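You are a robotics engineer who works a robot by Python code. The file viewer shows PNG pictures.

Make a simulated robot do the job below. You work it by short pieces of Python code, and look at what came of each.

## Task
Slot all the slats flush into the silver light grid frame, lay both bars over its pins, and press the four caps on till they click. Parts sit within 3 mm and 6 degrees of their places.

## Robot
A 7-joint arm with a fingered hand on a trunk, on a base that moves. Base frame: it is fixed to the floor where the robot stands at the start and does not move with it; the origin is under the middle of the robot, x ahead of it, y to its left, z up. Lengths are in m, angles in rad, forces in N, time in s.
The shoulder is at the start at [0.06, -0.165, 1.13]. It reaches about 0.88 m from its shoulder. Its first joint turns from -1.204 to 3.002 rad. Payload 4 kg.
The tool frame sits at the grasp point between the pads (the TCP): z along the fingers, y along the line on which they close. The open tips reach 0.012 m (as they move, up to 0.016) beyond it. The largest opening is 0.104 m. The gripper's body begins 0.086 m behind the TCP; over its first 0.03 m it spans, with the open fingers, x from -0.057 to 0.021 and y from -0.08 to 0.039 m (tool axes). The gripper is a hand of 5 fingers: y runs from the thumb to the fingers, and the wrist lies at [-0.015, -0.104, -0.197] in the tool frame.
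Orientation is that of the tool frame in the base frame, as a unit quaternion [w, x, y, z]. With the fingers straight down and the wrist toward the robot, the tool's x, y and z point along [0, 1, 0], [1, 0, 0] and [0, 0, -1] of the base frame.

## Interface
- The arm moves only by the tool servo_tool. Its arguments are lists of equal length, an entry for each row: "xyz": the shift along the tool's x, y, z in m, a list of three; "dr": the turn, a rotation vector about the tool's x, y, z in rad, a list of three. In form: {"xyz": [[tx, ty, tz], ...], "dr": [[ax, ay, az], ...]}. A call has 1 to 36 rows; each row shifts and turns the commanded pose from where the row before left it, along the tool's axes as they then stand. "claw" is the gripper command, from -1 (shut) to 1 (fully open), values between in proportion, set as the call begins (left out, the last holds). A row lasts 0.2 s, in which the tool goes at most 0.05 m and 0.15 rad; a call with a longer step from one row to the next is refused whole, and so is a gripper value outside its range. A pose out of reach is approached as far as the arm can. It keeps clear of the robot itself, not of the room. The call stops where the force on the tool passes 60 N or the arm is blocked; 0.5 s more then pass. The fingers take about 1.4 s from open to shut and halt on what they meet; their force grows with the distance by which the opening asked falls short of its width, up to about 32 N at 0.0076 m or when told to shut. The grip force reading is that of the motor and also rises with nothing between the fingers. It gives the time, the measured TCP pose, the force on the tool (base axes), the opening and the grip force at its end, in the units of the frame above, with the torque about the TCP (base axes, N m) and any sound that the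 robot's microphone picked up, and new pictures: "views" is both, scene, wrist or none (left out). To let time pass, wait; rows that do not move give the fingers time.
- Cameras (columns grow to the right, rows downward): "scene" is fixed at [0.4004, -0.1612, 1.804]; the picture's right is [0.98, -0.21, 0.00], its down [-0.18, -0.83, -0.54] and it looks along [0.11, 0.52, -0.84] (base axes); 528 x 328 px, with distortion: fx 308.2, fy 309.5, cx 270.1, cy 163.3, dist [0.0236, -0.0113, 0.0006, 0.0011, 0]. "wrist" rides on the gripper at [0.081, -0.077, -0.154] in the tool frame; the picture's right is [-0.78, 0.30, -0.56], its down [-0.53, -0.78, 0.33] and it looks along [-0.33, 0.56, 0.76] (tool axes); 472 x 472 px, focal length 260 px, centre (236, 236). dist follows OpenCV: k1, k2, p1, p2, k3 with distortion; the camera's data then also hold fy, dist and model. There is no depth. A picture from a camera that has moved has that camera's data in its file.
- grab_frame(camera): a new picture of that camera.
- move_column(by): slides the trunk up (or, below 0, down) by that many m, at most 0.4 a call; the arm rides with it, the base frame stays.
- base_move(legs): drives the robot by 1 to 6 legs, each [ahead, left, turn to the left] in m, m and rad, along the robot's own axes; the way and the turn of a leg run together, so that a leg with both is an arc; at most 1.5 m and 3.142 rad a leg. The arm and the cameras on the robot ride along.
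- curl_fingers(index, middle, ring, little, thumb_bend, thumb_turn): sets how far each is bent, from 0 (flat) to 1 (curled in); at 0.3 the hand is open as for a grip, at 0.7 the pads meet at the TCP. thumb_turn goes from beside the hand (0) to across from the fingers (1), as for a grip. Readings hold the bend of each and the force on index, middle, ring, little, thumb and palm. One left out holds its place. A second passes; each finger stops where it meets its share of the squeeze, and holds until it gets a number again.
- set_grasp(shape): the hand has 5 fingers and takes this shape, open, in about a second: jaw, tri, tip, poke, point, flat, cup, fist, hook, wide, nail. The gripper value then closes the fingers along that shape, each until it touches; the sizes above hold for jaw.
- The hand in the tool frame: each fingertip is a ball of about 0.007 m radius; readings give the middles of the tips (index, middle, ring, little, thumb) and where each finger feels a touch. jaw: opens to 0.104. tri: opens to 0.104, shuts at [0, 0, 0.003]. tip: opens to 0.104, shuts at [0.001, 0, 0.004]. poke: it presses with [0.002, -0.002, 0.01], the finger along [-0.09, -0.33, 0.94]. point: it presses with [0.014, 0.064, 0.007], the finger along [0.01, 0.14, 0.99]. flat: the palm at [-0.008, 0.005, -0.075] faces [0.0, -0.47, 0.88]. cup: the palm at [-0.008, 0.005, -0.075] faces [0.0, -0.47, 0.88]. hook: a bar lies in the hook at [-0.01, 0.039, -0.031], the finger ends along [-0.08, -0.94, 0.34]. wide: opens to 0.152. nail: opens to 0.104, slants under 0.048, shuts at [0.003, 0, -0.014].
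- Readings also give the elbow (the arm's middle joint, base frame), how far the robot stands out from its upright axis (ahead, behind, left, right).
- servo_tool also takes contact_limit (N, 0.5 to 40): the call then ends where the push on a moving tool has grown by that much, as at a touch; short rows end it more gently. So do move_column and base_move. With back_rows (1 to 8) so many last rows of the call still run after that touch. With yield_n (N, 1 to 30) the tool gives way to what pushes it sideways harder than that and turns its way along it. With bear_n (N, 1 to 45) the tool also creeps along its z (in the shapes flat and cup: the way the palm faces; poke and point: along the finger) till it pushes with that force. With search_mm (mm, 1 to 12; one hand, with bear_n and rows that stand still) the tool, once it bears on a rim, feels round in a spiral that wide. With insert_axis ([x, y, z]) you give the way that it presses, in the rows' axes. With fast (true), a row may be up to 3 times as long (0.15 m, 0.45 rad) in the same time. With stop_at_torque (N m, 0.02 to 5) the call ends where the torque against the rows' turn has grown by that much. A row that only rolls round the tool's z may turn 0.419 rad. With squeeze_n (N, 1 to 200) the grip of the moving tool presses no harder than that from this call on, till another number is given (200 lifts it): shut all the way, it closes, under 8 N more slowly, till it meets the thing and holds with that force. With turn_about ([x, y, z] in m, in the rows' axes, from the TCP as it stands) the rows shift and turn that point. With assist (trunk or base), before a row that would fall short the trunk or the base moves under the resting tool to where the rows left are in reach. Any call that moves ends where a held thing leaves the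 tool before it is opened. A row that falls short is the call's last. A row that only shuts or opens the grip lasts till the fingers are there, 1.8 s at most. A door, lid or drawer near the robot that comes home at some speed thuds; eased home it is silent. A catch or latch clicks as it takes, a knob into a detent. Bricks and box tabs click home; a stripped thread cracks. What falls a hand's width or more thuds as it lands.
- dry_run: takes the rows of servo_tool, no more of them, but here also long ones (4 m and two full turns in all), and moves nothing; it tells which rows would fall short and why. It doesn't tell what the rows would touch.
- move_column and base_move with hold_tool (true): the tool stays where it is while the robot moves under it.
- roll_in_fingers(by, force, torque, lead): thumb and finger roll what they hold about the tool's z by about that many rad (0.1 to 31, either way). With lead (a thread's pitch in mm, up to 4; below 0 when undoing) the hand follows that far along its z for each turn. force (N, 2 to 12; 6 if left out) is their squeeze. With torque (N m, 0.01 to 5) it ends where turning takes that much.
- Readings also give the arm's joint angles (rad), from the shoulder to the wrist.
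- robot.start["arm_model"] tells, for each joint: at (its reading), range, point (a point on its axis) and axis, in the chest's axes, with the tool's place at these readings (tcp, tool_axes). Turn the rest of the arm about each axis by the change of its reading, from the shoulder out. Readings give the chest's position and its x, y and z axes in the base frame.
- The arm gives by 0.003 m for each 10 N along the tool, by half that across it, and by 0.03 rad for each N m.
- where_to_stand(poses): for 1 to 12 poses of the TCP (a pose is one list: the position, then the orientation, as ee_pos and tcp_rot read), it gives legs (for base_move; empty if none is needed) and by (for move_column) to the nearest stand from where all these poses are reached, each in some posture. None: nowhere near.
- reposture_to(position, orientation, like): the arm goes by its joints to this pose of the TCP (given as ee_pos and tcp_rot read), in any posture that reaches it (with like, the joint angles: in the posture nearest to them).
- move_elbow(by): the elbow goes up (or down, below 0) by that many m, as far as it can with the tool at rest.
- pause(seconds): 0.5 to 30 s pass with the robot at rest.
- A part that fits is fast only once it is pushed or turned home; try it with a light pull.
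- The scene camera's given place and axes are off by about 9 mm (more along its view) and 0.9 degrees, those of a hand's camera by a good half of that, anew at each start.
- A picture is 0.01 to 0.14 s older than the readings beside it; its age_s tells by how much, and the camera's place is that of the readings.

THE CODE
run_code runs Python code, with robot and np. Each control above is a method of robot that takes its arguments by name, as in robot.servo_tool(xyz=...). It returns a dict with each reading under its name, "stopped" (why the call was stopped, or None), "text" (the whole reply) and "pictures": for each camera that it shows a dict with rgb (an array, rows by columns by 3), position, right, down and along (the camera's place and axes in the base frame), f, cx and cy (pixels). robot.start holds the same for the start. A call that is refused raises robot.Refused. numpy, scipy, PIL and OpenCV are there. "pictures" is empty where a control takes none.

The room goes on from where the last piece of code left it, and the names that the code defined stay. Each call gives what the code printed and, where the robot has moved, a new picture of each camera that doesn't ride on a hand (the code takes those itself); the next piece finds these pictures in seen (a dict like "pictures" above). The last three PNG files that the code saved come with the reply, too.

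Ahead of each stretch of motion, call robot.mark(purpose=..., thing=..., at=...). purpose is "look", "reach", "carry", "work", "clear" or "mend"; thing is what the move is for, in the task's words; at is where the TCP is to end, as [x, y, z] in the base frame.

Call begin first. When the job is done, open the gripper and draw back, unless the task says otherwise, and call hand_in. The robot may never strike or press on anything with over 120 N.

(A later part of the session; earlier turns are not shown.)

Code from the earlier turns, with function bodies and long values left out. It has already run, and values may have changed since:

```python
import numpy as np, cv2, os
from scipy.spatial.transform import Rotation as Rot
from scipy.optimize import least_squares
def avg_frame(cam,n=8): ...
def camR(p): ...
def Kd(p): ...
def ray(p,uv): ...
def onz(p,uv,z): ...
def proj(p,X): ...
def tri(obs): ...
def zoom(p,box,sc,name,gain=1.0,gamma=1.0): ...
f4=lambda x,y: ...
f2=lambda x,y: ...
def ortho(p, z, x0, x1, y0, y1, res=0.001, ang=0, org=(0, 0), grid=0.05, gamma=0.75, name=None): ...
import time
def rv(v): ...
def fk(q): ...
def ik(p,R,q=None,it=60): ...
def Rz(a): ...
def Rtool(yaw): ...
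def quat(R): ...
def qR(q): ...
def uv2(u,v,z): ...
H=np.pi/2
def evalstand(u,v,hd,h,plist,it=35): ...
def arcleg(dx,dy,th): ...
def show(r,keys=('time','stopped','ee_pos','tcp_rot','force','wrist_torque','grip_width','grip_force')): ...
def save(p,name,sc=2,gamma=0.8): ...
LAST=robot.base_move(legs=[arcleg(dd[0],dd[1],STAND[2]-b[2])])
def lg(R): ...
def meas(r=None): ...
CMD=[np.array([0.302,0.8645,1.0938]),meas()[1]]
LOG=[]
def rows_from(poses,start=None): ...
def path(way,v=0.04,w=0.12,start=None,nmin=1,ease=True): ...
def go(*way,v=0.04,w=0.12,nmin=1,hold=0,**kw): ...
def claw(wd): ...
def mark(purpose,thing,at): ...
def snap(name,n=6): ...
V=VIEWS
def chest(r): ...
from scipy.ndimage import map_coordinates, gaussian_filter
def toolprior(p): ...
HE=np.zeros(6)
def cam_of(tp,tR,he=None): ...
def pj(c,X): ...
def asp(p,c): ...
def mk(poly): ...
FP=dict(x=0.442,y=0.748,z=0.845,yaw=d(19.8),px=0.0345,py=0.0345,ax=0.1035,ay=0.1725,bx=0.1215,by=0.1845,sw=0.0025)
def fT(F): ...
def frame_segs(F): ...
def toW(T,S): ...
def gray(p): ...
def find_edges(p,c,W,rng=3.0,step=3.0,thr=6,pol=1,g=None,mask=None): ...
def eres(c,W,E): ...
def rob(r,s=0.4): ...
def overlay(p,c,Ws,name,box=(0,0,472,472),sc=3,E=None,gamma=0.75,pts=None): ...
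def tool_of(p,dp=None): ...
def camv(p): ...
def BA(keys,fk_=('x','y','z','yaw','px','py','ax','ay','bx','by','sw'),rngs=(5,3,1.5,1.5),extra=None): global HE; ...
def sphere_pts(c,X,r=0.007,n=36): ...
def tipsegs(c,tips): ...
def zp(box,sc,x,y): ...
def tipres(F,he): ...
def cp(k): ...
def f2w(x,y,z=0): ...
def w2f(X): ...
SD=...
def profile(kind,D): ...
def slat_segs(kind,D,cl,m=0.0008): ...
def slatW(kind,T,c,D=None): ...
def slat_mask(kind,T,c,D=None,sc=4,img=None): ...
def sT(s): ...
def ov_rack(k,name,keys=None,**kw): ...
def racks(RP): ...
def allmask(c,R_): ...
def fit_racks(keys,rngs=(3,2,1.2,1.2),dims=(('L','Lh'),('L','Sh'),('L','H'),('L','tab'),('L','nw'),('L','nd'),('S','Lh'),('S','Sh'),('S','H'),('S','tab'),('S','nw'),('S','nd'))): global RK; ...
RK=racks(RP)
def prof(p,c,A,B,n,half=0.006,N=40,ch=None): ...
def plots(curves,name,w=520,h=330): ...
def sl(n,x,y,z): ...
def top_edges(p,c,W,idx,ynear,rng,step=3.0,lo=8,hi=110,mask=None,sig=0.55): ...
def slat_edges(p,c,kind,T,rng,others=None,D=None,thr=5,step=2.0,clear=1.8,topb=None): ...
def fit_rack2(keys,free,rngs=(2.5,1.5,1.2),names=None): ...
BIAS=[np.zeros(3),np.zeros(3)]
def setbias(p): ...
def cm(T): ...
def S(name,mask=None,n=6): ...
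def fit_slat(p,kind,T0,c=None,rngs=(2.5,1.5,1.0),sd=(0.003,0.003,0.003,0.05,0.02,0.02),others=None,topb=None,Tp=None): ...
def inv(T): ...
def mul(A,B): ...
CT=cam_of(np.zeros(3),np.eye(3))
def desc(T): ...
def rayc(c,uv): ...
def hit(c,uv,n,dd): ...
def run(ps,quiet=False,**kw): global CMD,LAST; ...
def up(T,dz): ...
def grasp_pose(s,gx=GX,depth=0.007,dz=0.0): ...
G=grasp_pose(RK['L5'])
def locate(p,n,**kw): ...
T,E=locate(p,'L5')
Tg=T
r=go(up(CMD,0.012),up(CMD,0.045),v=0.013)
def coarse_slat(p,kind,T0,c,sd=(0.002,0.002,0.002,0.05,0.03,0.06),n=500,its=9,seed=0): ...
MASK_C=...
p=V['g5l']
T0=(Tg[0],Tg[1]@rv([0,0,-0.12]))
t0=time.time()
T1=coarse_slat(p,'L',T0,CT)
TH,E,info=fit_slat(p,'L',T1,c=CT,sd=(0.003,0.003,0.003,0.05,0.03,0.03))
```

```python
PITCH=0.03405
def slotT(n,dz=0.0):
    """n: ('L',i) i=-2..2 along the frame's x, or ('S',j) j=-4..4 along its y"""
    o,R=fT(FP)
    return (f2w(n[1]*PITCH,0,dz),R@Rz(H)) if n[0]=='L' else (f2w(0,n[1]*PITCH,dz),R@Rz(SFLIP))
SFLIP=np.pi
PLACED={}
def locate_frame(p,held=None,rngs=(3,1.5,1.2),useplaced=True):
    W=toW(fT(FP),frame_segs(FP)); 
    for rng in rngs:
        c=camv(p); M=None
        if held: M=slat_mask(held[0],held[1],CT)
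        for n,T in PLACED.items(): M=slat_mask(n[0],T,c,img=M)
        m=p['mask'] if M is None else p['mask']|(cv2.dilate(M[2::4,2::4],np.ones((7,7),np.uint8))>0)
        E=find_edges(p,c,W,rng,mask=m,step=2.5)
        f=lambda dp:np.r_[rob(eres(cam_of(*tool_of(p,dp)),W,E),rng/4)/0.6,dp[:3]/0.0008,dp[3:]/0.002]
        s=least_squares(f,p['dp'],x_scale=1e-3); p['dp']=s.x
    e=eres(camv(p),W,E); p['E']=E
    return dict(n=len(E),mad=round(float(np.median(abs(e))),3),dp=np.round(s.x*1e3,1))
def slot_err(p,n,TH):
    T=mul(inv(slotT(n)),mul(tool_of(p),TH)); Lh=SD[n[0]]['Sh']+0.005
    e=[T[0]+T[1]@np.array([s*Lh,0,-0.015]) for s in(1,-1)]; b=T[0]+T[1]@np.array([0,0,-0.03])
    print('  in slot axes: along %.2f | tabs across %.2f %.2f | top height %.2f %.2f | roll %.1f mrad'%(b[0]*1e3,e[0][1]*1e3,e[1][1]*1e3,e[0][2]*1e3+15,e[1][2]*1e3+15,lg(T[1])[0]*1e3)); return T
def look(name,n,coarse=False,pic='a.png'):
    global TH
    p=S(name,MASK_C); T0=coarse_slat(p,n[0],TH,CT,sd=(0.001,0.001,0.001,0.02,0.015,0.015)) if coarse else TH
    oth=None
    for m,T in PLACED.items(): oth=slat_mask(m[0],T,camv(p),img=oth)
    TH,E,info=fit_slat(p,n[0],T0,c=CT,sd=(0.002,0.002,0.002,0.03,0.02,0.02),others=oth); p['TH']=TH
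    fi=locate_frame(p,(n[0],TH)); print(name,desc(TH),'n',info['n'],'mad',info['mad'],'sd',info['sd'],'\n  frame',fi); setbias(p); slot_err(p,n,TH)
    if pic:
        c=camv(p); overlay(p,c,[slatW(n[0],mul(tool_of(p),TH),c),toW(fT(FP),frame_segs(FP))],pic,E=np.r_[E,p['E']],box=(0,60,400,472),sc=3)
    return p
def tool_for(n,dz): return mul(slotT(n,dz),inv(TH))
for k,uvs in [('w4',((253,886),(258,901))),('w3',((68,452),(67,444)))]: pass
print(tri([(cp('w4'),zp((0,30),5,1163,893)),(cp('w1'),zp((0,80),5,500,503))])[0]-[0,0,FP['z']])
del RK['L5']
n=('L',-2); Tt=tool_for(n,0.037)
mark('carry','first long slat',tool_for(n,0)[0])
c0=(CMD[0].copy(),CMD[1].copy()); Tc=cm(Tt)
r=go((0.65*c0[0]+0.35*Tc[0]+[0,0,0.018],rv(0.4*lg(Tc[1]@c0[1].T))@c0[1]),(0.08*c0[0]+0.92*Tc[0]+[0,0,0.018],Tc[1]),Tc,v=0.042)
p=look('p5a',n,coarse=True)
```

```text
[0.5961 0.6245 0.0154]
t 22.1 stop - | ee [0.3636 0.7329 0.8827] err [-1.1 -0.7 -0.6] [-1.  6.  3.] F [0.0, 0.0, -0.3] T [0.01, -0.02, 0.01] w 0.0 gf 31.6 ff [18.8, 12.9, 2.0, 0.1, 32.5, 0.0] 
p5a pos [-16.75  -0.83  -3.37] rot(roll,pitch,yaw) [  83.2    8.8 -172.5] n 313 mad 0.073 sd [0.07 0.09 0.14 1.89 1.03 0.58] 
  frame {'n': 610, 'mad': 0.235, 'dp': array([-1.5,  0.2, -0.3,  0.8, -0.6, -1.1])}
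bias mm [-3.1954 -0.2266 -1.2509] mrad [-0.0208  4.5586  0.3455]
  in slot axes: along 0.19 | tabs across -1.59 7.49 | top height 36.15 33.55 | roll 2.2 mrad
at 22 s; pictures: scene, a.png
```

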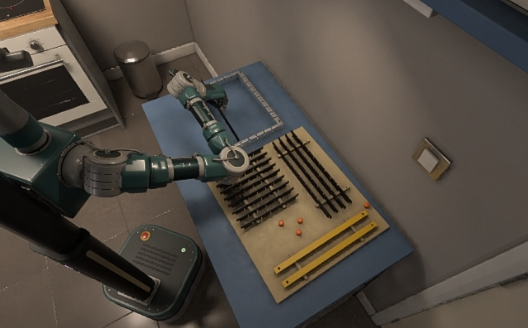

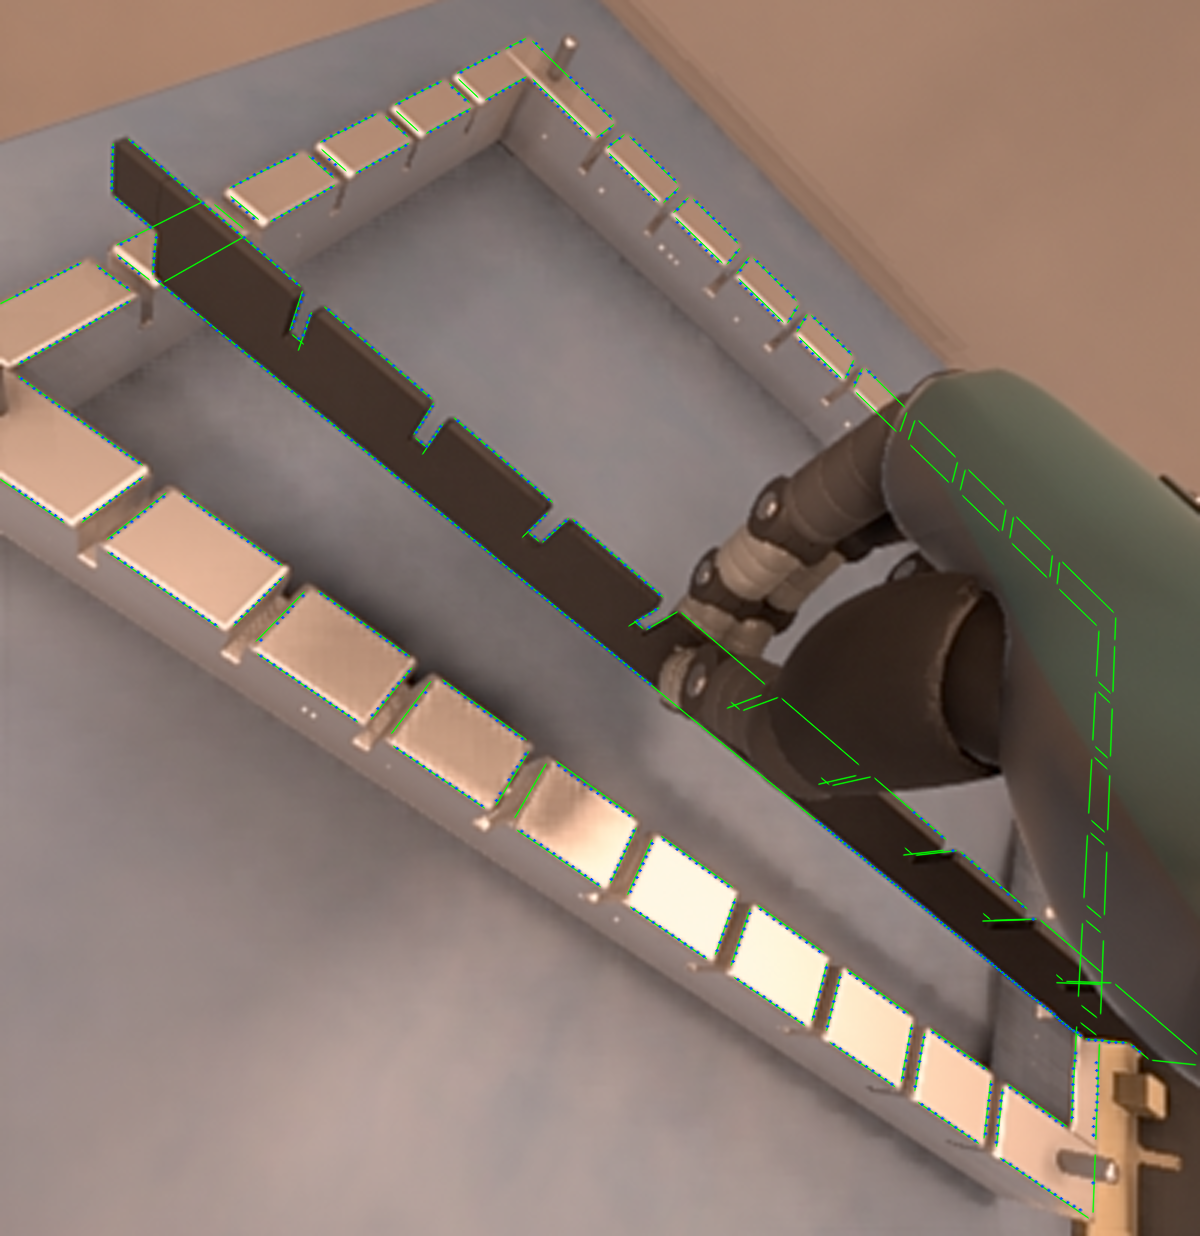

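```python
def fullmask(p,held=None):
    c=camv(p); M=None
    if held: M=slat_mask(held[0],held[1],CT)
    for m,T in PLACED.items(): M=slat_mask(m[0],T,c,img=M)
    return p['mask'] if M is None else p['mask']|(cv2.dilate(M[2::4,2::4],np.ones((7,7),np.uint8))>0)
q=dict(V['p5a']); q['mask']=fullmask(q,('L',TH)); V['b5a']=q
FP['px']=FP['py']=PITCH
HE_old=HE.copy(); FP_old=dict(FP); dp_old={k:V[k]['dp'].copy() for k in V}
Es=BA(['w1','w2','w3','w4','b5a'],fk_=('x','y','z','yaw','ax','ay','bx','by','sw'),rngs=(1.5,1.2),extra=tipres)
# keep the racks where they were relative to the frame
To=fT(FP_old); Tn=fT(FP)
for k in RK: RK[k][:3]=Tn[0]+Tn[1]@((RK[k][:3]-To[0])@To[1]); RK[k][3]+=FP['yaw']-FP_old['yaw']
CTo=CT; CT=cam_of(np.zeros(3),np.eye(3)); TH=mul(mul(CT,inv(CTo)),TH)
print(robot.grab_frame(camera='wrist')['text'][:200])
p=look('p5b',n,pic=None)
```

```text
{'x': np.float64(435.57), 'y': np.float64(741.92), 'z': np.float64(850.59), 'yaw': np.float64(343.62), 'px': 34.05, 'py': 34.05, 'ax': np.float64(102.03), 'ay': np.float64(170.36), 'bx': np.float64(120.14), 'by': np.float64(182.42), 'sw': np.float64(2.73)} yaw 19.68783072247094
sd [0.7899 0.4389 1.0428 1.6066 0.0975 0.0937 0.1021 0.0981 0.041 ]
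HE [ 0.4256 -1.2361 -2.4302 12.6112  2.6712  6.53  ] sd [0.5926 0.6194 1.0125 1.0365 0.8605 1.6607]
w1 154 mad 0.21 [ 0.2 -0.6  0.  -0.7 -0.4  0.9]
w2 274 mad 0.17 [ 0.1 -0.1 -0.4  0.7  0.7 -0.5]
w3 480 mad 0.11 [ 0.6 -0.1  0.2  0.5  0.2 -1. ]
w4 407 mad 0.28 [ 0.2  0.6  0.3 -0.9  0.8  0.7]
b5a 503 mad 0.19 [-1.1  0.2 -0.2  0.  -0.1 -0.3]
taken
p5b pos [-16.68  -0.97  -3.6 ] rot(roll,pitch,yaw) [  83.2    9.5 -173.4] n 313 mad 0.073 sd [0.07 0.1  0.14 1.89 1.02 0.59] 
  frame {'n': 607, 'mad': 0.192, 'dp': array([-1.1,  0.3, -0.2, -0.2, -0.4, -0.5])}
bias mm [-2.8093 -0.1549 -1.1548] mrad [-1.0551  4.7897  0.8796]
  in slot axes: along 0.35 | tabs across -1.59 7.48 | top height 35.94 33.86 | roll 2.7 mrad
at 22 s; pictures: none, as the robot has not moved
```

```python
r=go(cm(tool_for(n,0.033)),nmin=2)
p=look('p5c',n)
```

```text
t 22.9 stop - | ee [0.3662 0.7353 0.881 ] err [-0.9  1.  -0.3] [ 2.  5. -1.] F [-0.3, -0.2, -0.7] T [0.01, 0.01, -0.02] w 0.0 gf 31.9 ff [20.2, 7.7, 2.4, 0.1, 30.1, 0.0] 
p5c pos [-17.85  -0.81  -3.45] rot(roll,pitch,yaw) [  85.5    8.5 -193.3] n 292 mad 0.066 sd [0.07 0.13 0.19 1.99 1.31 0.8 ] 
  frame {'n': 614, 'mad': 0.2, 'dp': array([-0.7, -0.5, -0.6, -0.7, -0. , -0.2])}
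bias mm [-2.0367  0.9051 -1.0771] mrad [ 2.0017  3.9317 -1.632 ]
  in slot axes: along -0.27 | tabs across -5.29 2.51 | top height 33.62 32.16 | roll 0.8 mrad
at 23 s; pictures: scene, a.png
```

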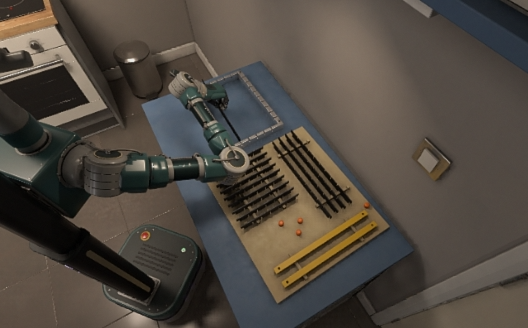

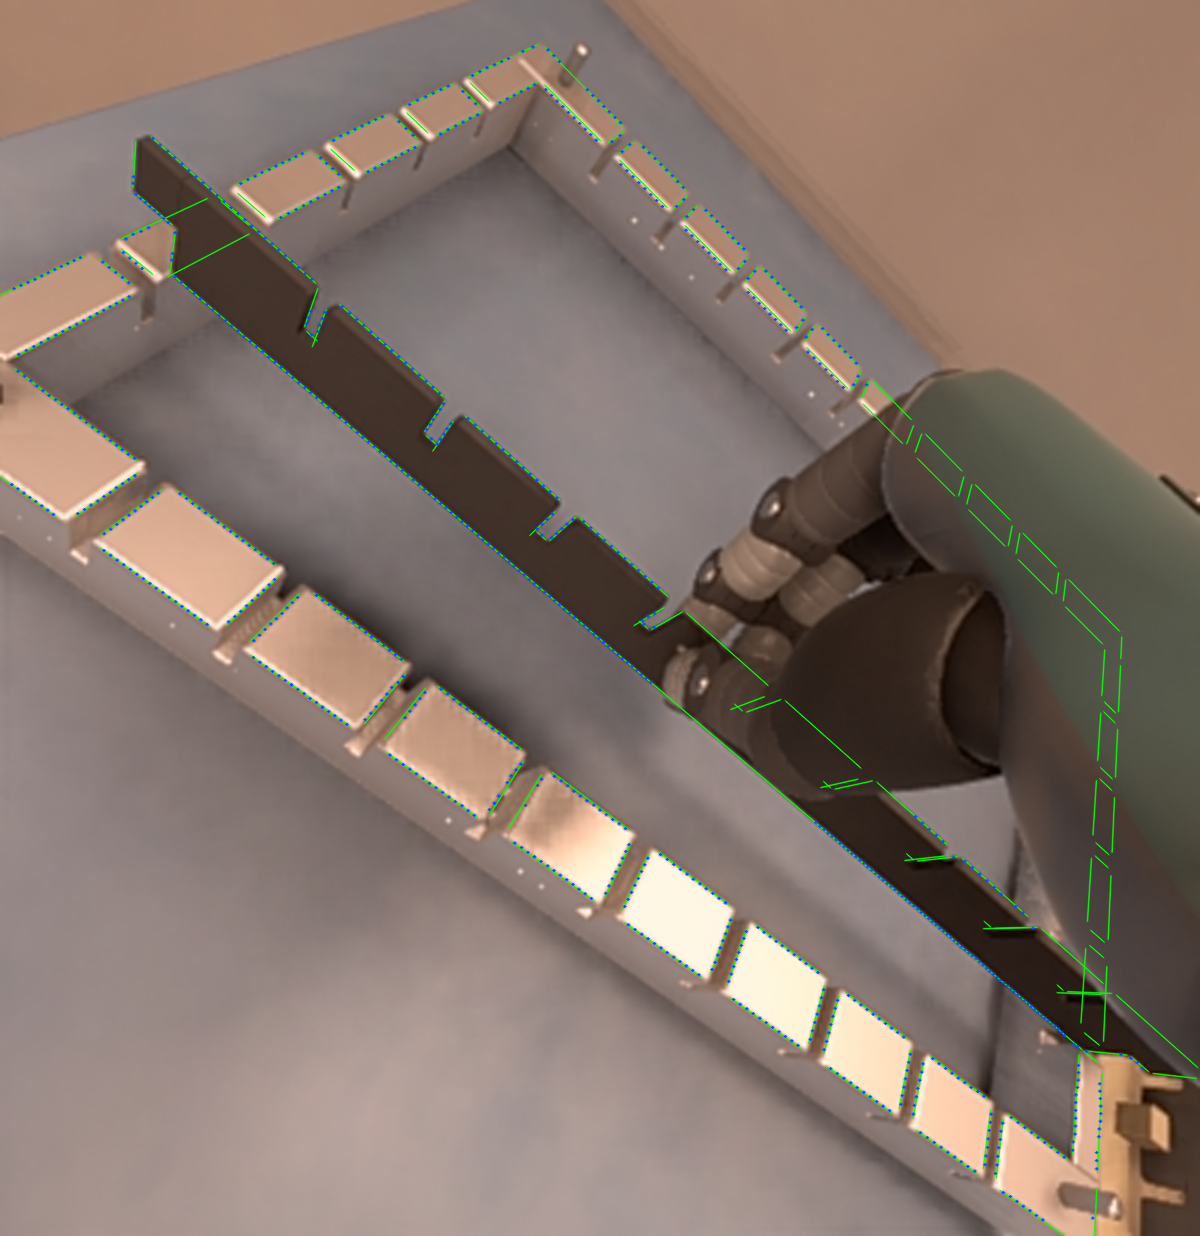

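```python
for c_,R_,r in LOG[-4:]:
    print(r['time'],r['bend'],r['finger forces'],r['fingertips'],r.get('touch'))
print(LAST['text'])
```

```text
17.7 [0.7, 0.7, 0.7, 0.71, 0.7, 1.0] [3.0, 1.9, 1.9, 0.1, 7.0, 0.1] [[0.0059, 0.0057, 0.0038], [-0.0122, 0.0052, 0.0039], [-0.0279, 0.0058, 0.0012], [-0.0435, 0.0034, -0.0117], [0.0002, -0.0077, 0.003]] [[0.006, 0.0007, 0.0039], [-0.0106, 0.0009, 0.0038], [-0.0278, 0.0004, -0.0002], None, [-0.0002, -0.0012, 0.0037]]
19.0 [0.7, 0.7, 0.71, 0.71, 0.72, 1.0] [18.6, 8.5, 2.7, 0.0, 29.9, 0.0] [[0.0071, 0.0067, 0.0043], [-0.0085, 0.0048, 0.0039], [-0.0279, 0.0029, 0.0004], [-0.0423, 0.0035, -0.0115], [0.0021, -0.0057, 0.0034]] [[0.0071, 0.0027, 0.0039], [-0.0074, 0.0008, 0.0043], [-0.0274, -0.001, -0.0002], None, [0.0005, -0.0015, 0.0028]]
22.1 [0.7, 0.7, 0.71, 0.71, 0.72, 1.0] [18.8, 12.9, 2.0, 0.1, 32.5, 0.0] [[0.0071, 0.0067, 0.0043], [-0.0059, 0.0055, 0.0031], [-0.0288, 0.0028, -0.0006], [-0.0423, 0.0035, -0.0115], [0.0021, -0.0057, 0.0034]] [[0.0069, 0.0033, 0.0028], [-0.005, 0.0008, 0.0022], [-0.0266, -0.0026, -0.0009], None, [0.0015, -0.0006, 0.0032]]
22.9 [0.7, 0.71, 0.71, 0.71, 0.72, 1.0] [20.2, 7.7, 2.4, 0.1, 30.1, 0.0] [[0.006, 0.007, 0.0044], [-0.0113, 0.0047, 0.0045], [-0.027, 0.0016, -0.0003], [-0.0423, 0.0035, -0.0115], [0.0009, -0.0051, 0.003]] [[0.0053, 0.0031, 0.0044], [-0.0114, 0.0002, 0.0033], [-0.0261, -0.0029, -0.0016], None, [-0.0003, -0.0007, 0.0032]]
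time: 22.9
ee_pos: [0.3662, 0.7353, 0.881]
tcp_rot: [0.019, 0.503, 0.863, 0.038]
force: [-0.3, -0.2, -0.7]
wrist_torque: [0.01, 0.01, -0.02]
grip_width: 0.0
grip_force: 31.9
shape: jaw
bend: [0.7, 0.71, 0.71, 0.71, 0.72, 1.0]
finger forces: [20.2, 7.7, 2.4, 0.1, 30.1, 0.0]
fingertips: [[0.006, 0.007, 0.0044], [-0.0113, 0.0047, 0.0045], [-0.027, 0.0016, -0.0003], [-0.0423, 0.0035, -0.0115], [0.0009, -0.0051, 0.003]]
touch: [[0.0053, 0.0031, 0.0044], [-0.0114, 0.0002, 0.0033], [-0.0261, -0.0029, -0.0016], -, [-0.0003, -0.0007, 0.0032]]
joint angles: [0.899, 0.799, -0.906, 1.986, 0.457, -1.738, 1.314]
elbow: [0.3795, 0.3758, 0.9821]
joints allow a turn about the tool's z of: [1.571, -4.189]
trunk travel left (down, up): [-0.623, 0.287]
robot x, y, heading: [-0.0973, 0.3526, 1.037]
stands out: [0.602, 0.24, 0.24, 0.479]
chest position: [-0.0937, 0.3537, 1.127]
chest axes: [[0.5109, 0.8596, -0.0025], [-0.8596, 0.5109, 0.0027], [0.0036, 0.0007, 1.0]]
at 23 s; pictures: none, as the robot has not moved
```

```python
mark('mend','first long slat (steady the grip)',CMD[0]+[0,0,0.002])
TH_old=TH
TH=(TH[0],TH[1]@rv([-0.02,0,0.08]))
r=go(cm(tool_for(n,0.036)),nmin=4,hold=2,squeeze_n=10)
print(r['bend'],r['fingertips'],r.get('touch'))
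p=S('tmp',MASK_C); TH=coarse_slat(p,'L',TH,CT)
p=look('p5d',n)
```

```text
t 24.6 stop - | ee [0.3642 0.7344 0.8842] err [-2.3 -0.2 -0.1] [-3.  3.  1.] F [-0.5, 0.4, 0.6] T [-0.01, -0.01, -0.01] w 0.0 gf 9.9 ff [7.3, 2.9, 1.2, 0.0, 11.3, 0.0] 
[0.7, 0.7, 0.71, 0.71, 0.7, 1.0] [[0.0053, 0.0066, 0.003], [-0.0113, 0.0047, 0.0045], [-0.0281, 0.0036, 0.0003], [-0.0423, 0.0035, -0.0115], [-0.0015, -0.0073, 0.0033]] [[0.0056, 0.0014, 0.0027], [-0.0111, 0.0002, 0.0043], [-0.0274, -0.0004, -0.0003], None, [-0.0021, -0.002, 0.0028]]
p5d pos [-19.73  -0.47  -1.98] rot(roll,pitch,yaw) [ 18.6 -14.1 -91.9] n 287 mad 0.057 sd [0.09 0.3  0.55 1.95 3.34 1.7 ] 
  frame {'n': 622, 'mad': 0.198, 'dp': array([-0.3,  0.1, -0.5, -0.8, -0.4,  0.4])}
bias mm [-2.645   0.5887 -1.1261] mrad [-4.2734  1.1014  1.1243]
  in slot axes: along -1.39 | tabs across 3.68 -5.12 | top height 37.38 31.94 | roll -46.5 mrad
at 25 s; pictures: scene, a.png
```

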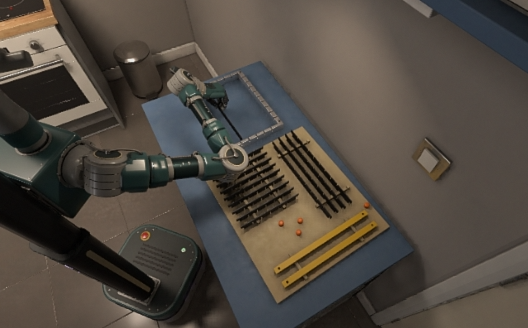

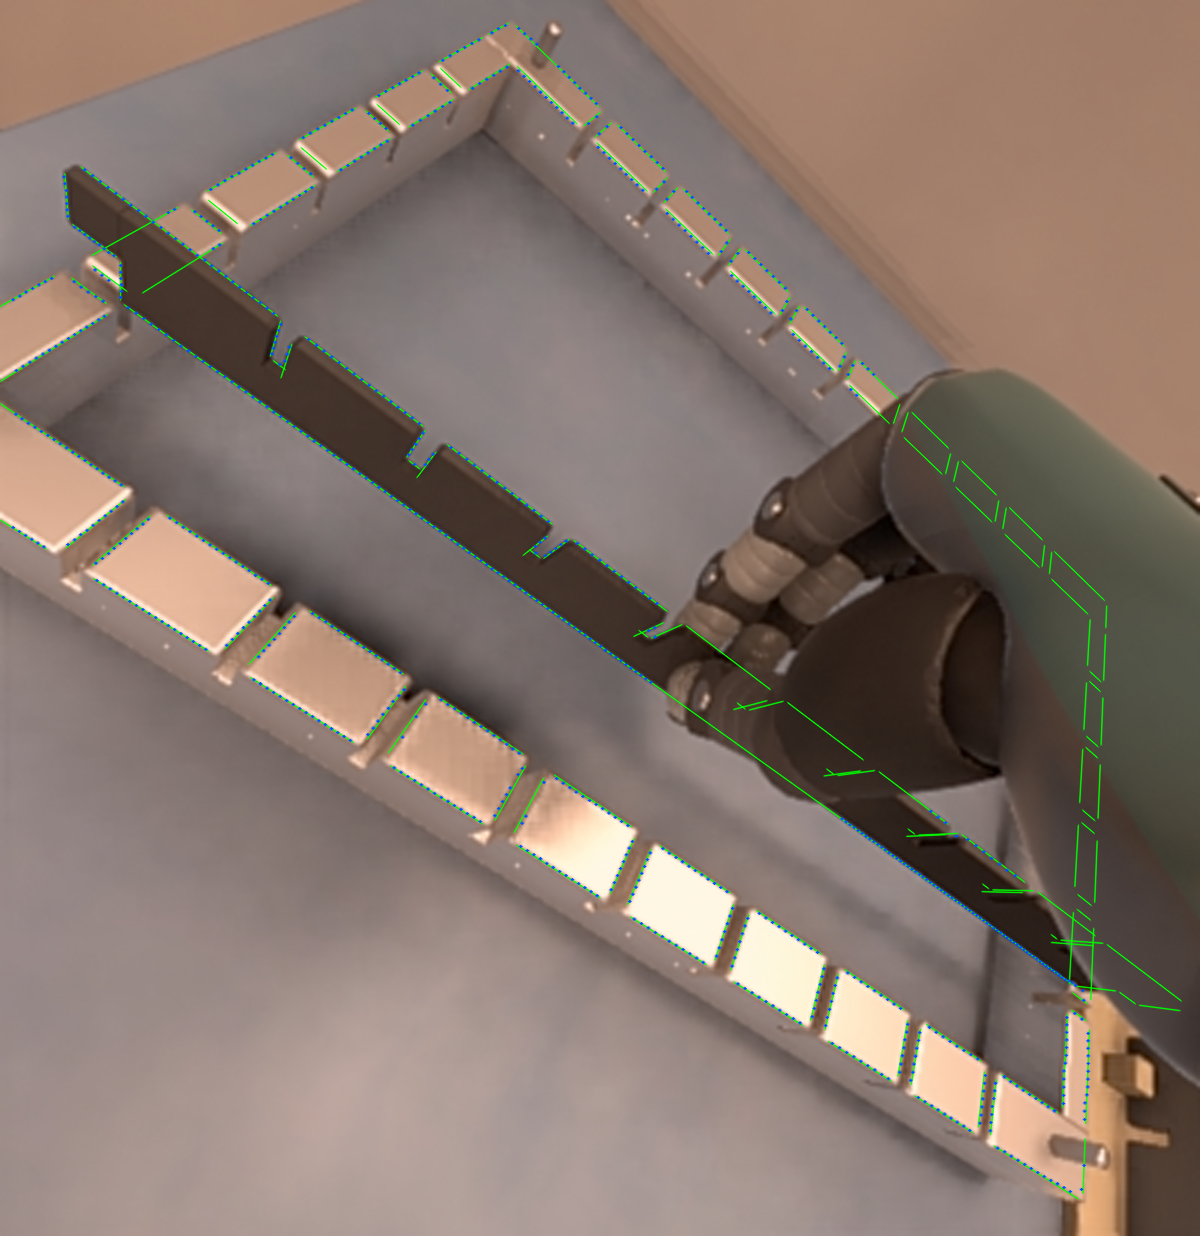

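```python
mark('carry','first long slat',tool_for(n,0)[0])
r=go(cm(tool_for(n,0.0335)),nmin=2)
print(r['fingertips'])
p=look('p5e',n)
```

```text
t 25.5 stop - | ee [0.3653 0.7369 0.8833] err [-0.9  0.4  0.4] [4. 1. 0.] F [-0.1, 0.0, 0.7] T [0.01, -0.01, 0.04] w 0.0 gf 10.7 ff [6.8, 3.0, 1.2, 0.1, 11.2, 0.0] 
[[0.0056, 0.0061, 0.004], [-0.0113, 0.0047, 0.0045], [-0.0281, 0.0036, 0.0003], [-0.0423, 0.0035, -0.0115], [-0.0015, -0.0073, 0.0033]]
p5e pos [-19.65  -0.38  -1.92] rot(roll,pitch,yaw) [ 20.8 -13.3 -93.2] n 284 mad 0.047 sd [0.1  0.28 0.52 1.92 3.24 1.65] 
  frame {'n': 630, 'mad': 0.217, 'dp': array([ 0. ,  0.4, -0.5, -1. ,  1.4,  0.5])}
bias mm [-1.3375  0.7649 -0.474 ] mrad [1.4173 3.5554 0.9837]
  in slot axes: along -0.05 | tabs across -1.59 -1.09 | top height 34.91 33.03 | roll 2.6 mrad
at 25 s; pictures: scene, a.png
```

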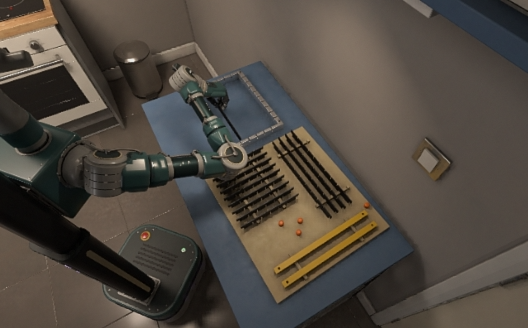

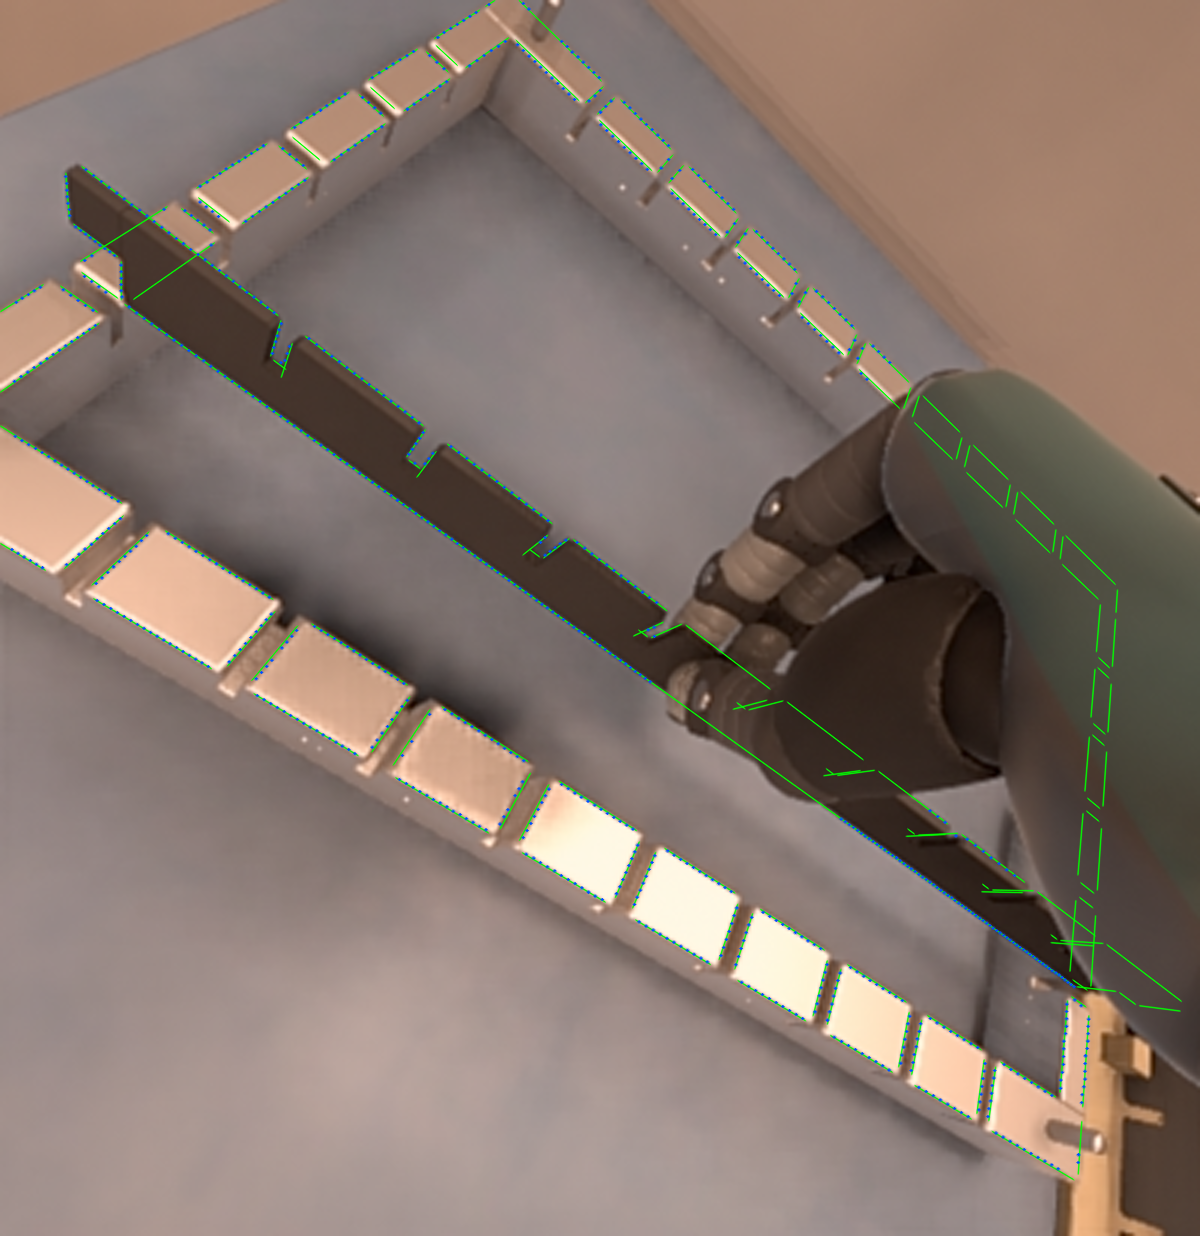

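```python
r=go(cm(tool_for(n,0.025)),v=0.005,contact_limit=4)
p=look('p5f',n)
```

```text
t 26.6 stop - | ee [0.3632 0.7365 0.8731] err [-1.7  0.3 -0.8] [-3.  3.  2.] F [0.0, 1.0, -0.1] T [0.01, 0.02, 0.03] w 0.0 gf 9.4 ff [6.6, 3.3, 0.9, 0.0, 10.6, 0.0] 
p5f pos [-19.38  -0.4   -2.11] rot(roll,pitch,yaw) [ 19.9  -4.7 -91.9] n 277 mad 0.061 sd [0.11 0.31 0.56 1.98 3.38 1.72] 
  frame {'n': 627, 'mad': 0.216, 'dp': array([ 0.2, -0.5,  0.2,  0.1, -0.2,  1. ])}
bias mm [-2.3993 -0.0172 -1.0561] mrad [-3.4682  2.9684  2.0446]
  in slot axes: along -0.50 | tabs across 1.68 0.91 | top height 22.36 27.03 | roll -0.3 mrad
at 27 s; pictures: scene, a.png
```

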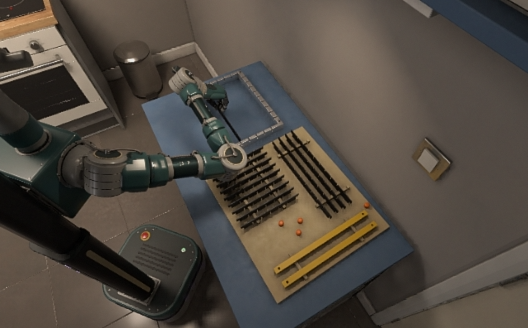

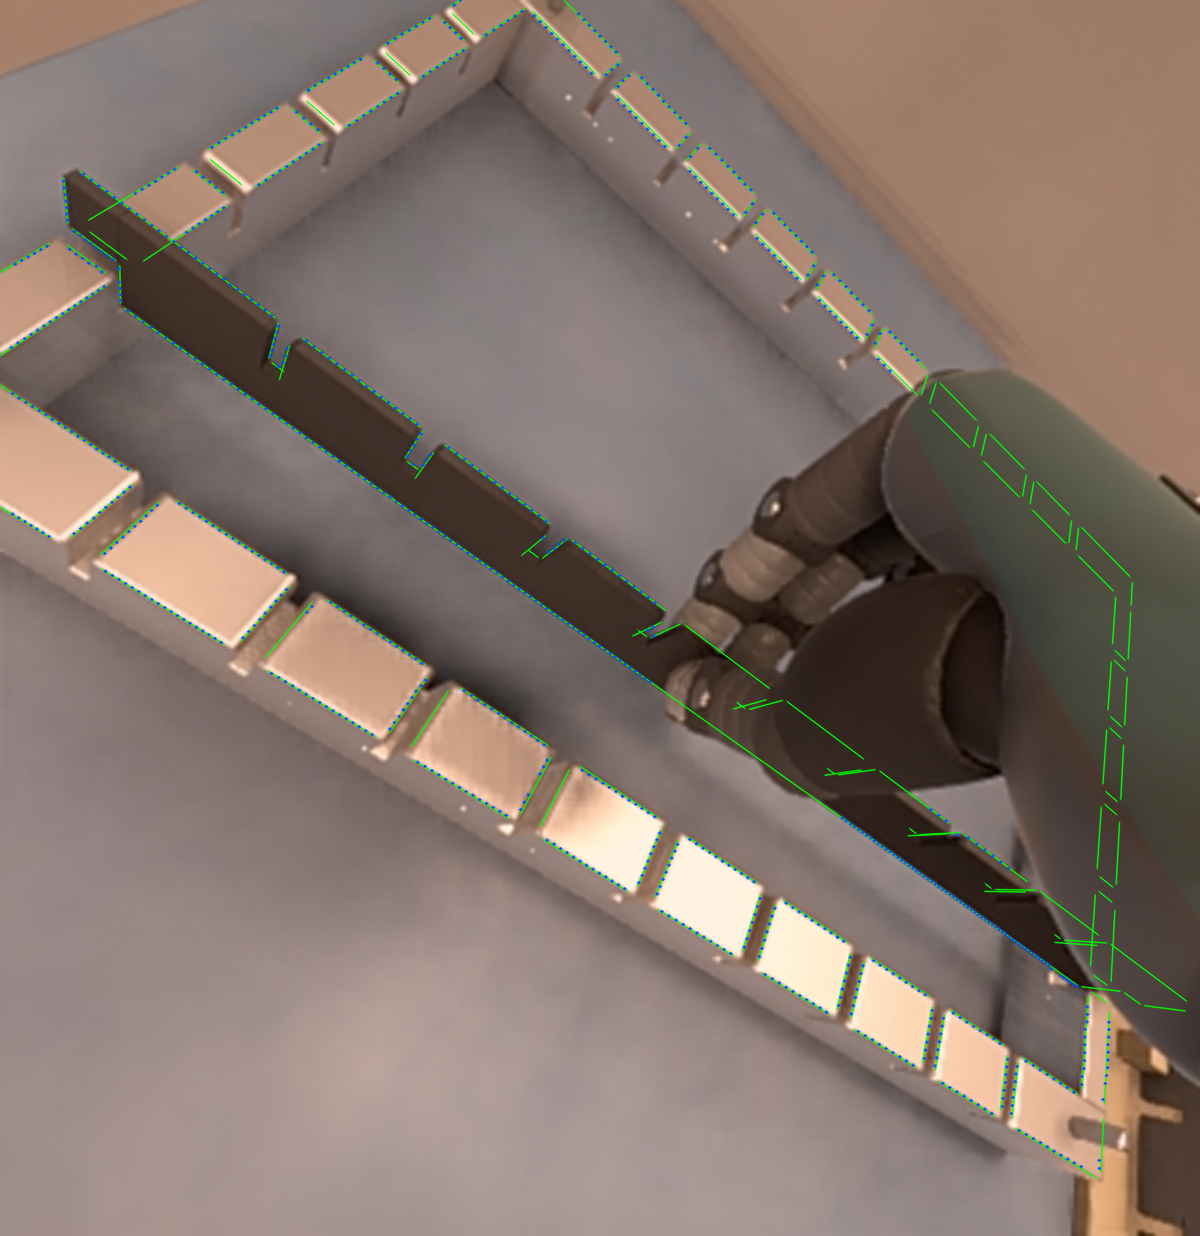

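```python
Rf=fT(FP)[1]
for k in ('p5b','p5c','p5d','p5e','p5f'):
    p=V[k]; tp,tR=tool_of(p); cp_,cR=chest(p['r']); t,R,_,_=fk(np.array(p['r']['joint angles'])); c0,R0=p['cmd']
    print(k,p['r']['joint angles'],p['r']['chest position'],p['r']['trunk travel left (down, up)'])
    print('   vis-cmd',np.round((tp-c0)@Rf*1e3,1),np.round(lg(tR@R0.T)@Rf*1e3,1),' read-cmd',np.round((p['prior'][0]-c0)@Rf*1e3,1),np.round(lg(p['prior'][1]@R0.T)@Rf*1e3,1),' fk-cmd',np.round((cp_+cR@t-c0)@Rf*1e3,1),np.round(lg(cR@R@R0.T)@Rf*1e3,1))
def jac(r=None):
    r=r or LAST; cp_,cR=chest(r); t,R,pts,axs=fk(np.array(r['joint angles'])); return np.r_[cR@np.cross(axs,t-pts).T,cR@axs.T]
J=jac(); print(np.r_[Rf.T@J[:3],Rf.T@J[3:]].round(2))
```

```text
p5b [0.901, 0.792, -0.904, 1.993, 0.456, -1.766, 1.337] [-0.0937, 0.3537, 1.1271] [-0.623, 0.287]
   vis-cmd [-2.7  0.8 -1.2] [0.6 4.9 0.9]  read-cmd [-1.8  0.2 -1. ] [0.9 5.1 1.4]  fk-cmd [-5.5  0.8  1.7] [2.3 0.6 2.4]
p5c [0.899, 0.799, -0.906, 1.986, 0.457, -1.738, 1.314] [-0.0937, 0.3537, 1.127] [-0.623, 0.287]
   vis-cmd [-1.6  1.5 -1.1] [ 3.2  3.  -1.6]  read-cmd [-0.7  1.8 -0.5] [ 3.9  2.8 -1.4]  fk-cmd [-4.8  1.9  1.7] [ 5.  -1.   1.1]
p5d [0.915, 0.771, -0.902, 1.965, 0.461, -1.801, 1.34] [-0.0937, 0.3537, 1.127] [-0.623, 0.287]
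   vis-cmd [-2.3  1.4 -1.1] [-3.7  2.5  1.1]  read-cmd [-2.1  1.2 -0.6] [-2.8  2.6  0.7]  fk-cmd [-4.8  0.9  1.5] [-3.2 -2.4  1.6]
p5e [0.927, 0.75, -0.887, 1.925, 0.501, -1.826, 1.335] [-0.0937, 0.3538, 1.127] [-0.623, 0.287]
   vis-cmd [-1.   1.2 -0.5] [2.5 2.9 1. ]  read-cmd [-1.2  0.8  0. ] [3.  1.2 0.5]  fk-cmd [-4.6  0.7  1.8] [ 2.5 -0.6  2.5]
p5f [0.913, 0.747, -0.899, 1.923, 0.483, -1.82, 1.339] [-0.0938, 0.354, 1.1271] [-0.623, 0.287]
   vis-cmd [-2.3  0.8 -1.1] [-2.3  4.   2. ]  read-cmd [-2.2  1.3 -1.3] [-2.3  4.1  1. ]  fk-cmd [-4.8  0.3  1.8] [-2.8 -1.6  1.9]
[[ 0.19  0.33  0.17 -0.26 -0.19  0.02  0.01]
 [ 0.16 -0.44  0.04  0.13  0.02  0.22  0.04]
 [ 0.5   0.02  0.32  0.16 -0.1   0.03  0.01]
 [ 0.64 -0.47  0.88  0.4  -0.07  0.78  0.62]
 [-0.77 -0.39 -0.15 -0.26  0.95 -0.15  0.04]
 [-0.   -0.79 -0.45  0.88  0.31  0.61 -0.78]]
at 27 s; pictures: none, as the robot has not moved
```

```python
BIAS[0]=BIAS[0]+Rf@np.array([0.0004,0,0]); BIAS[1]=BIAS[1]+Rf@np.array([0.002,0,0])
r=go(cm(tool_for(n,0.0175)),v=0.005,contact_limit=4)
p=look('p5g',n)
```

```text
t 27.4 stop - | ee [0.3657 0.7356 0.8674] err [-0.  -1.   0.5] [-2.  6. -6.] F [0.3, 0.4, -0.6] T [-0.02, 0.0, -0.01] w 0.0 gf 9.7 ff [6.6, 3.1, 0.8, 0.0, 10.6, 0.0] 
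p5g pos [-19.23  -0.28  -1.9 ] rot(roll,pitch,yaw) [ 19.2  -9.5 -93.9] n 280 mad 0.056 sd [0.1  0.35 0.64 2.09 3.56 1.81] 
  frame {'n': 633, 'mad': 0.236, 'dp': array([-0.8,  0.4, -1.6,  0.6,  0.7, -0.3])}
bias mm [-1.5679 -0.3165 -1.2424] mrad [-0.3922  6.505  -6.3425]
  in slot axes: along -0.21 | tabs across -2.02 1.59 | top height 18.26 15.87 | roll 1.9 mrad
at 27 s; pictures: scene, a.png
```

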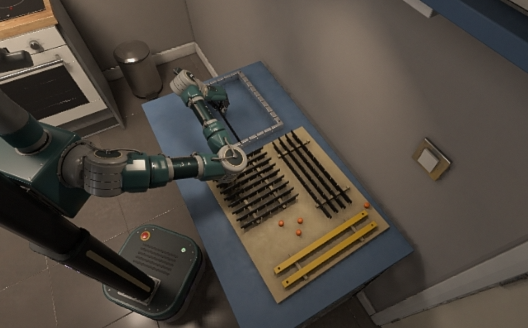

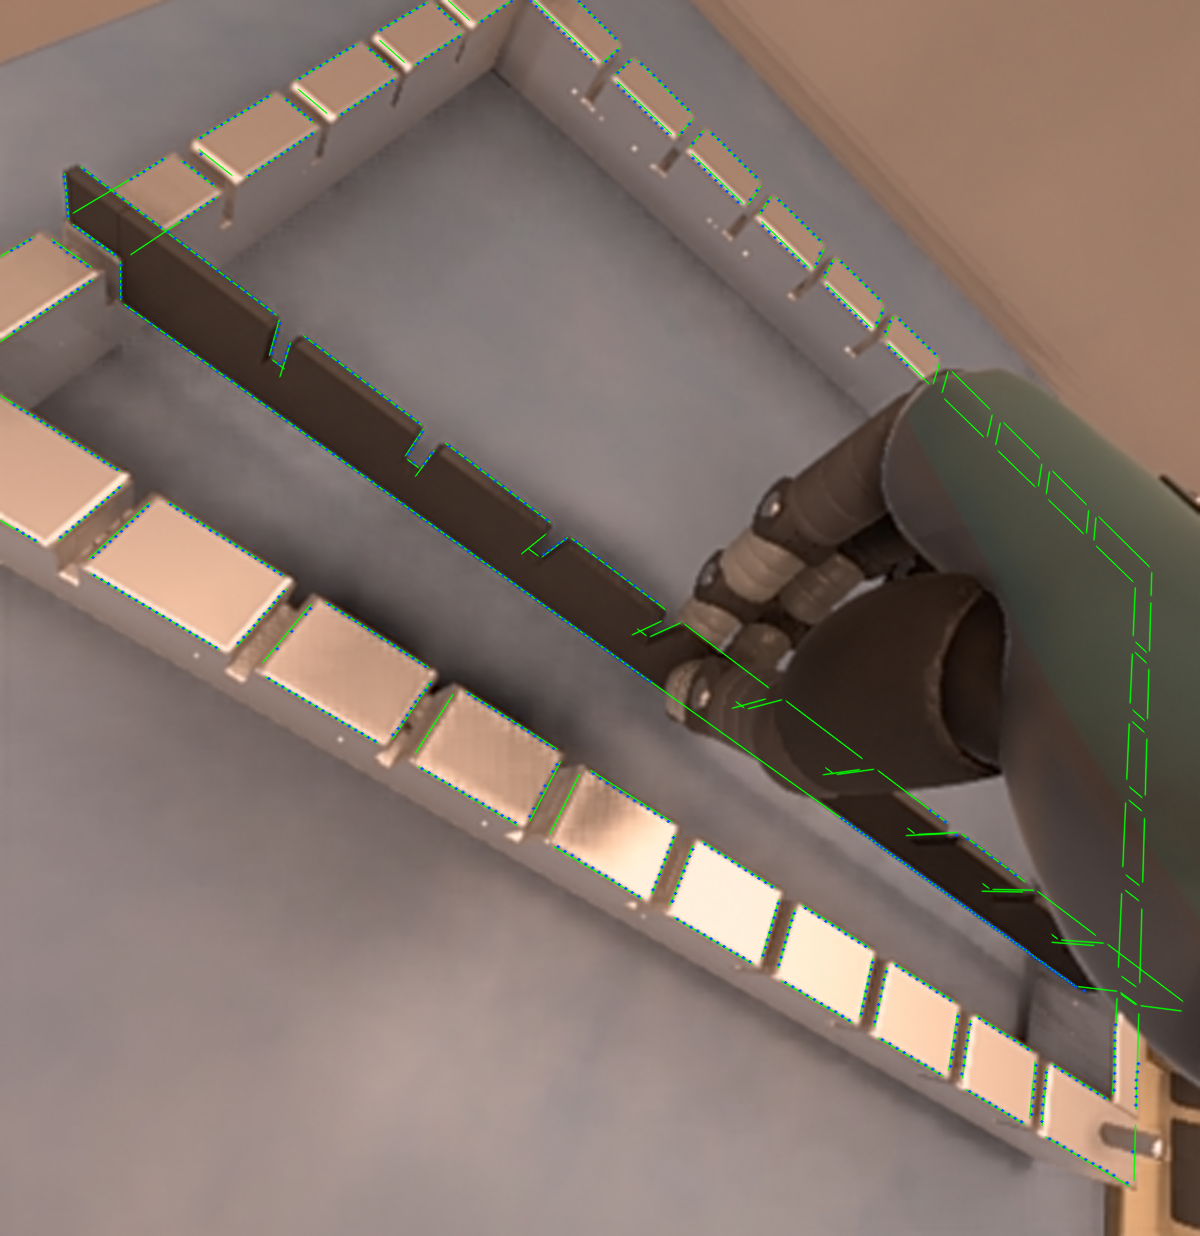

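```python
ks=['p5b','p5c','p5d','p5e','p5f','p5g']
for a,b in zip(ks[:-1],ks[1:]):
    A,B=V[a],V[b]; dc=np.r_[(B['cmd'][0]-A['cmd'][0])@Rf,lg(B['cmd'][1]@A['cmd'][1].T)@Rf]*1e3
    tp,tR=tool_of(B); e=np.r_[(tp-B['cmd'][0])@Rf,lg(tR@B['cmd'][1].T)@Rf]*1e3
    J=jac(B['r']); dq=(np.array(B['r']['joint angles'])-A['r']['joint angles'])*1e3
    cp_,cR=chest(B['r']); t,R,_,_=fk(np.array(B['r']['joint angles'])); c0,R0=B['cmd']
    print(b,'step',dc.round(1),'err',e.round(1),'fk',np.r_[(cp_+cR@t-c0)@Rf*1e3,lg(cR@R@R0.T)@Rf*1e3].round(1),'dq',dq.round(0))
```

```text
p5c step [ 2.5 -0.2 -2.  -6.1 -2.7 26. ] err [-1.6  1.5 -1.1  3.2  3.  -1.6] fk [-4.8  1.9  1.7  5.  -1.   1.1] dq [ -2.   7.  -2.  -7.   1.  28. -23.]
p5d step [ -0.4   0.5   3.1  -3.8  19.2 -57.7] err [-2.3  1.4 -1.1 -3.7  2.5  1.1] fk [-4.8  0.9  1.5 -3.2 -2.4  1.6] dq [ 16. -28.   4. -21.   4. -63.  26.]
p5e step [  0.4   1.9  -1.4 -16.1  46.6 -24.7] err [-1.   1.2 -0.5  2.5  2.9  1. ] fk [-4.6  0.7  1.8  2.5 -0.6  2.5] dq [ 12. -21.  15. -40.  40. -25.  -5.]
p5f step [-1.4  0.2 -9.1 -5.4 -2.6  1.4] err [-2.3  0.8 -1.1 -2.3  4.   2. ] fk [-4.8  0.3  1.8 -2.8 -1.6  1.9] dq [-14.  -3. -12.  -2. -18.   6.   4.]
p5g step [ 0.9  0.1 -6.9 11.4  0.2 -2.2] err [-1.6  0.2 -1.2  1.8  6.3 -6.3] fk [-4.9  0.2  1.6  1.7  1.8 -3.8] dq [-19.   3.   4.  -3.  -8.  22.  15.]
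at 27 s; pictures: none, as the robot has not moved
```

```python
def errof(p):
    tp,tR=tool_of(p); return np.r_[tp-p['cmd'][0],lg(tR@p['cmd'][1].T)]
def meanbias(ks):
    e=np.mean([errof(V[k]) for k in ks],0); BIAS[0]=e[:3]; BIAS[1]=e[3:]; return e
print(meanbias(ks)*1e3)
Ts=[V[k]['TH'] for k in('p5d','p5e','p5f','p5g')]
TH=(np.mean([T[0] for T in Ts],0),Rot.from_matrix([T[1] for T in Ts]).mean().as_matrix())
r=run([cm(tool_for(n,z)) for z in(0.0172,0.0155,0.0135,0.011,0.008)],contact_limit=4)
p=look('p5h',n)
```

```text
[-2.1326  0.295  -1.0218 -0.9616  3.8086 -0.4904]
t 29.0 stop - | ee [0.3646 0.7361 0.8577] err [-1.1 -0.4  0.3] [-5.  1.  1.] F [-0.9, 1.8, 1.0] T [-0.01, -0.01, -0.01] w 0.0 gf 10.0 ff [6.6, 3.3, 1.0, 0.1, 10.5, 0.1] 
p5h pos [-19.25   0.24  -1.24] rot(roll,pitch,yaw) [ 18.2   1.1 -88.7] n 253 mad 0.055 sd [0.1  0.4  0.74 2.41 3.79 1.89] 
  frame {'n': 659, 'mad': 0.243, 'dp': array([-0.7, -0.1, -0.4,  1.3,  1.9, -0.3])}
bias mm [-2.1486 -0.0251 -0.4072] mrad [-3.7312  3.9366  0.4009]
  in slot axes: along -0.41 | tabs across 0.32 -1.36 | top height 5.49 10.39 | roll -0.9 mrad
at 29 s; pictures: scene, a.png
```

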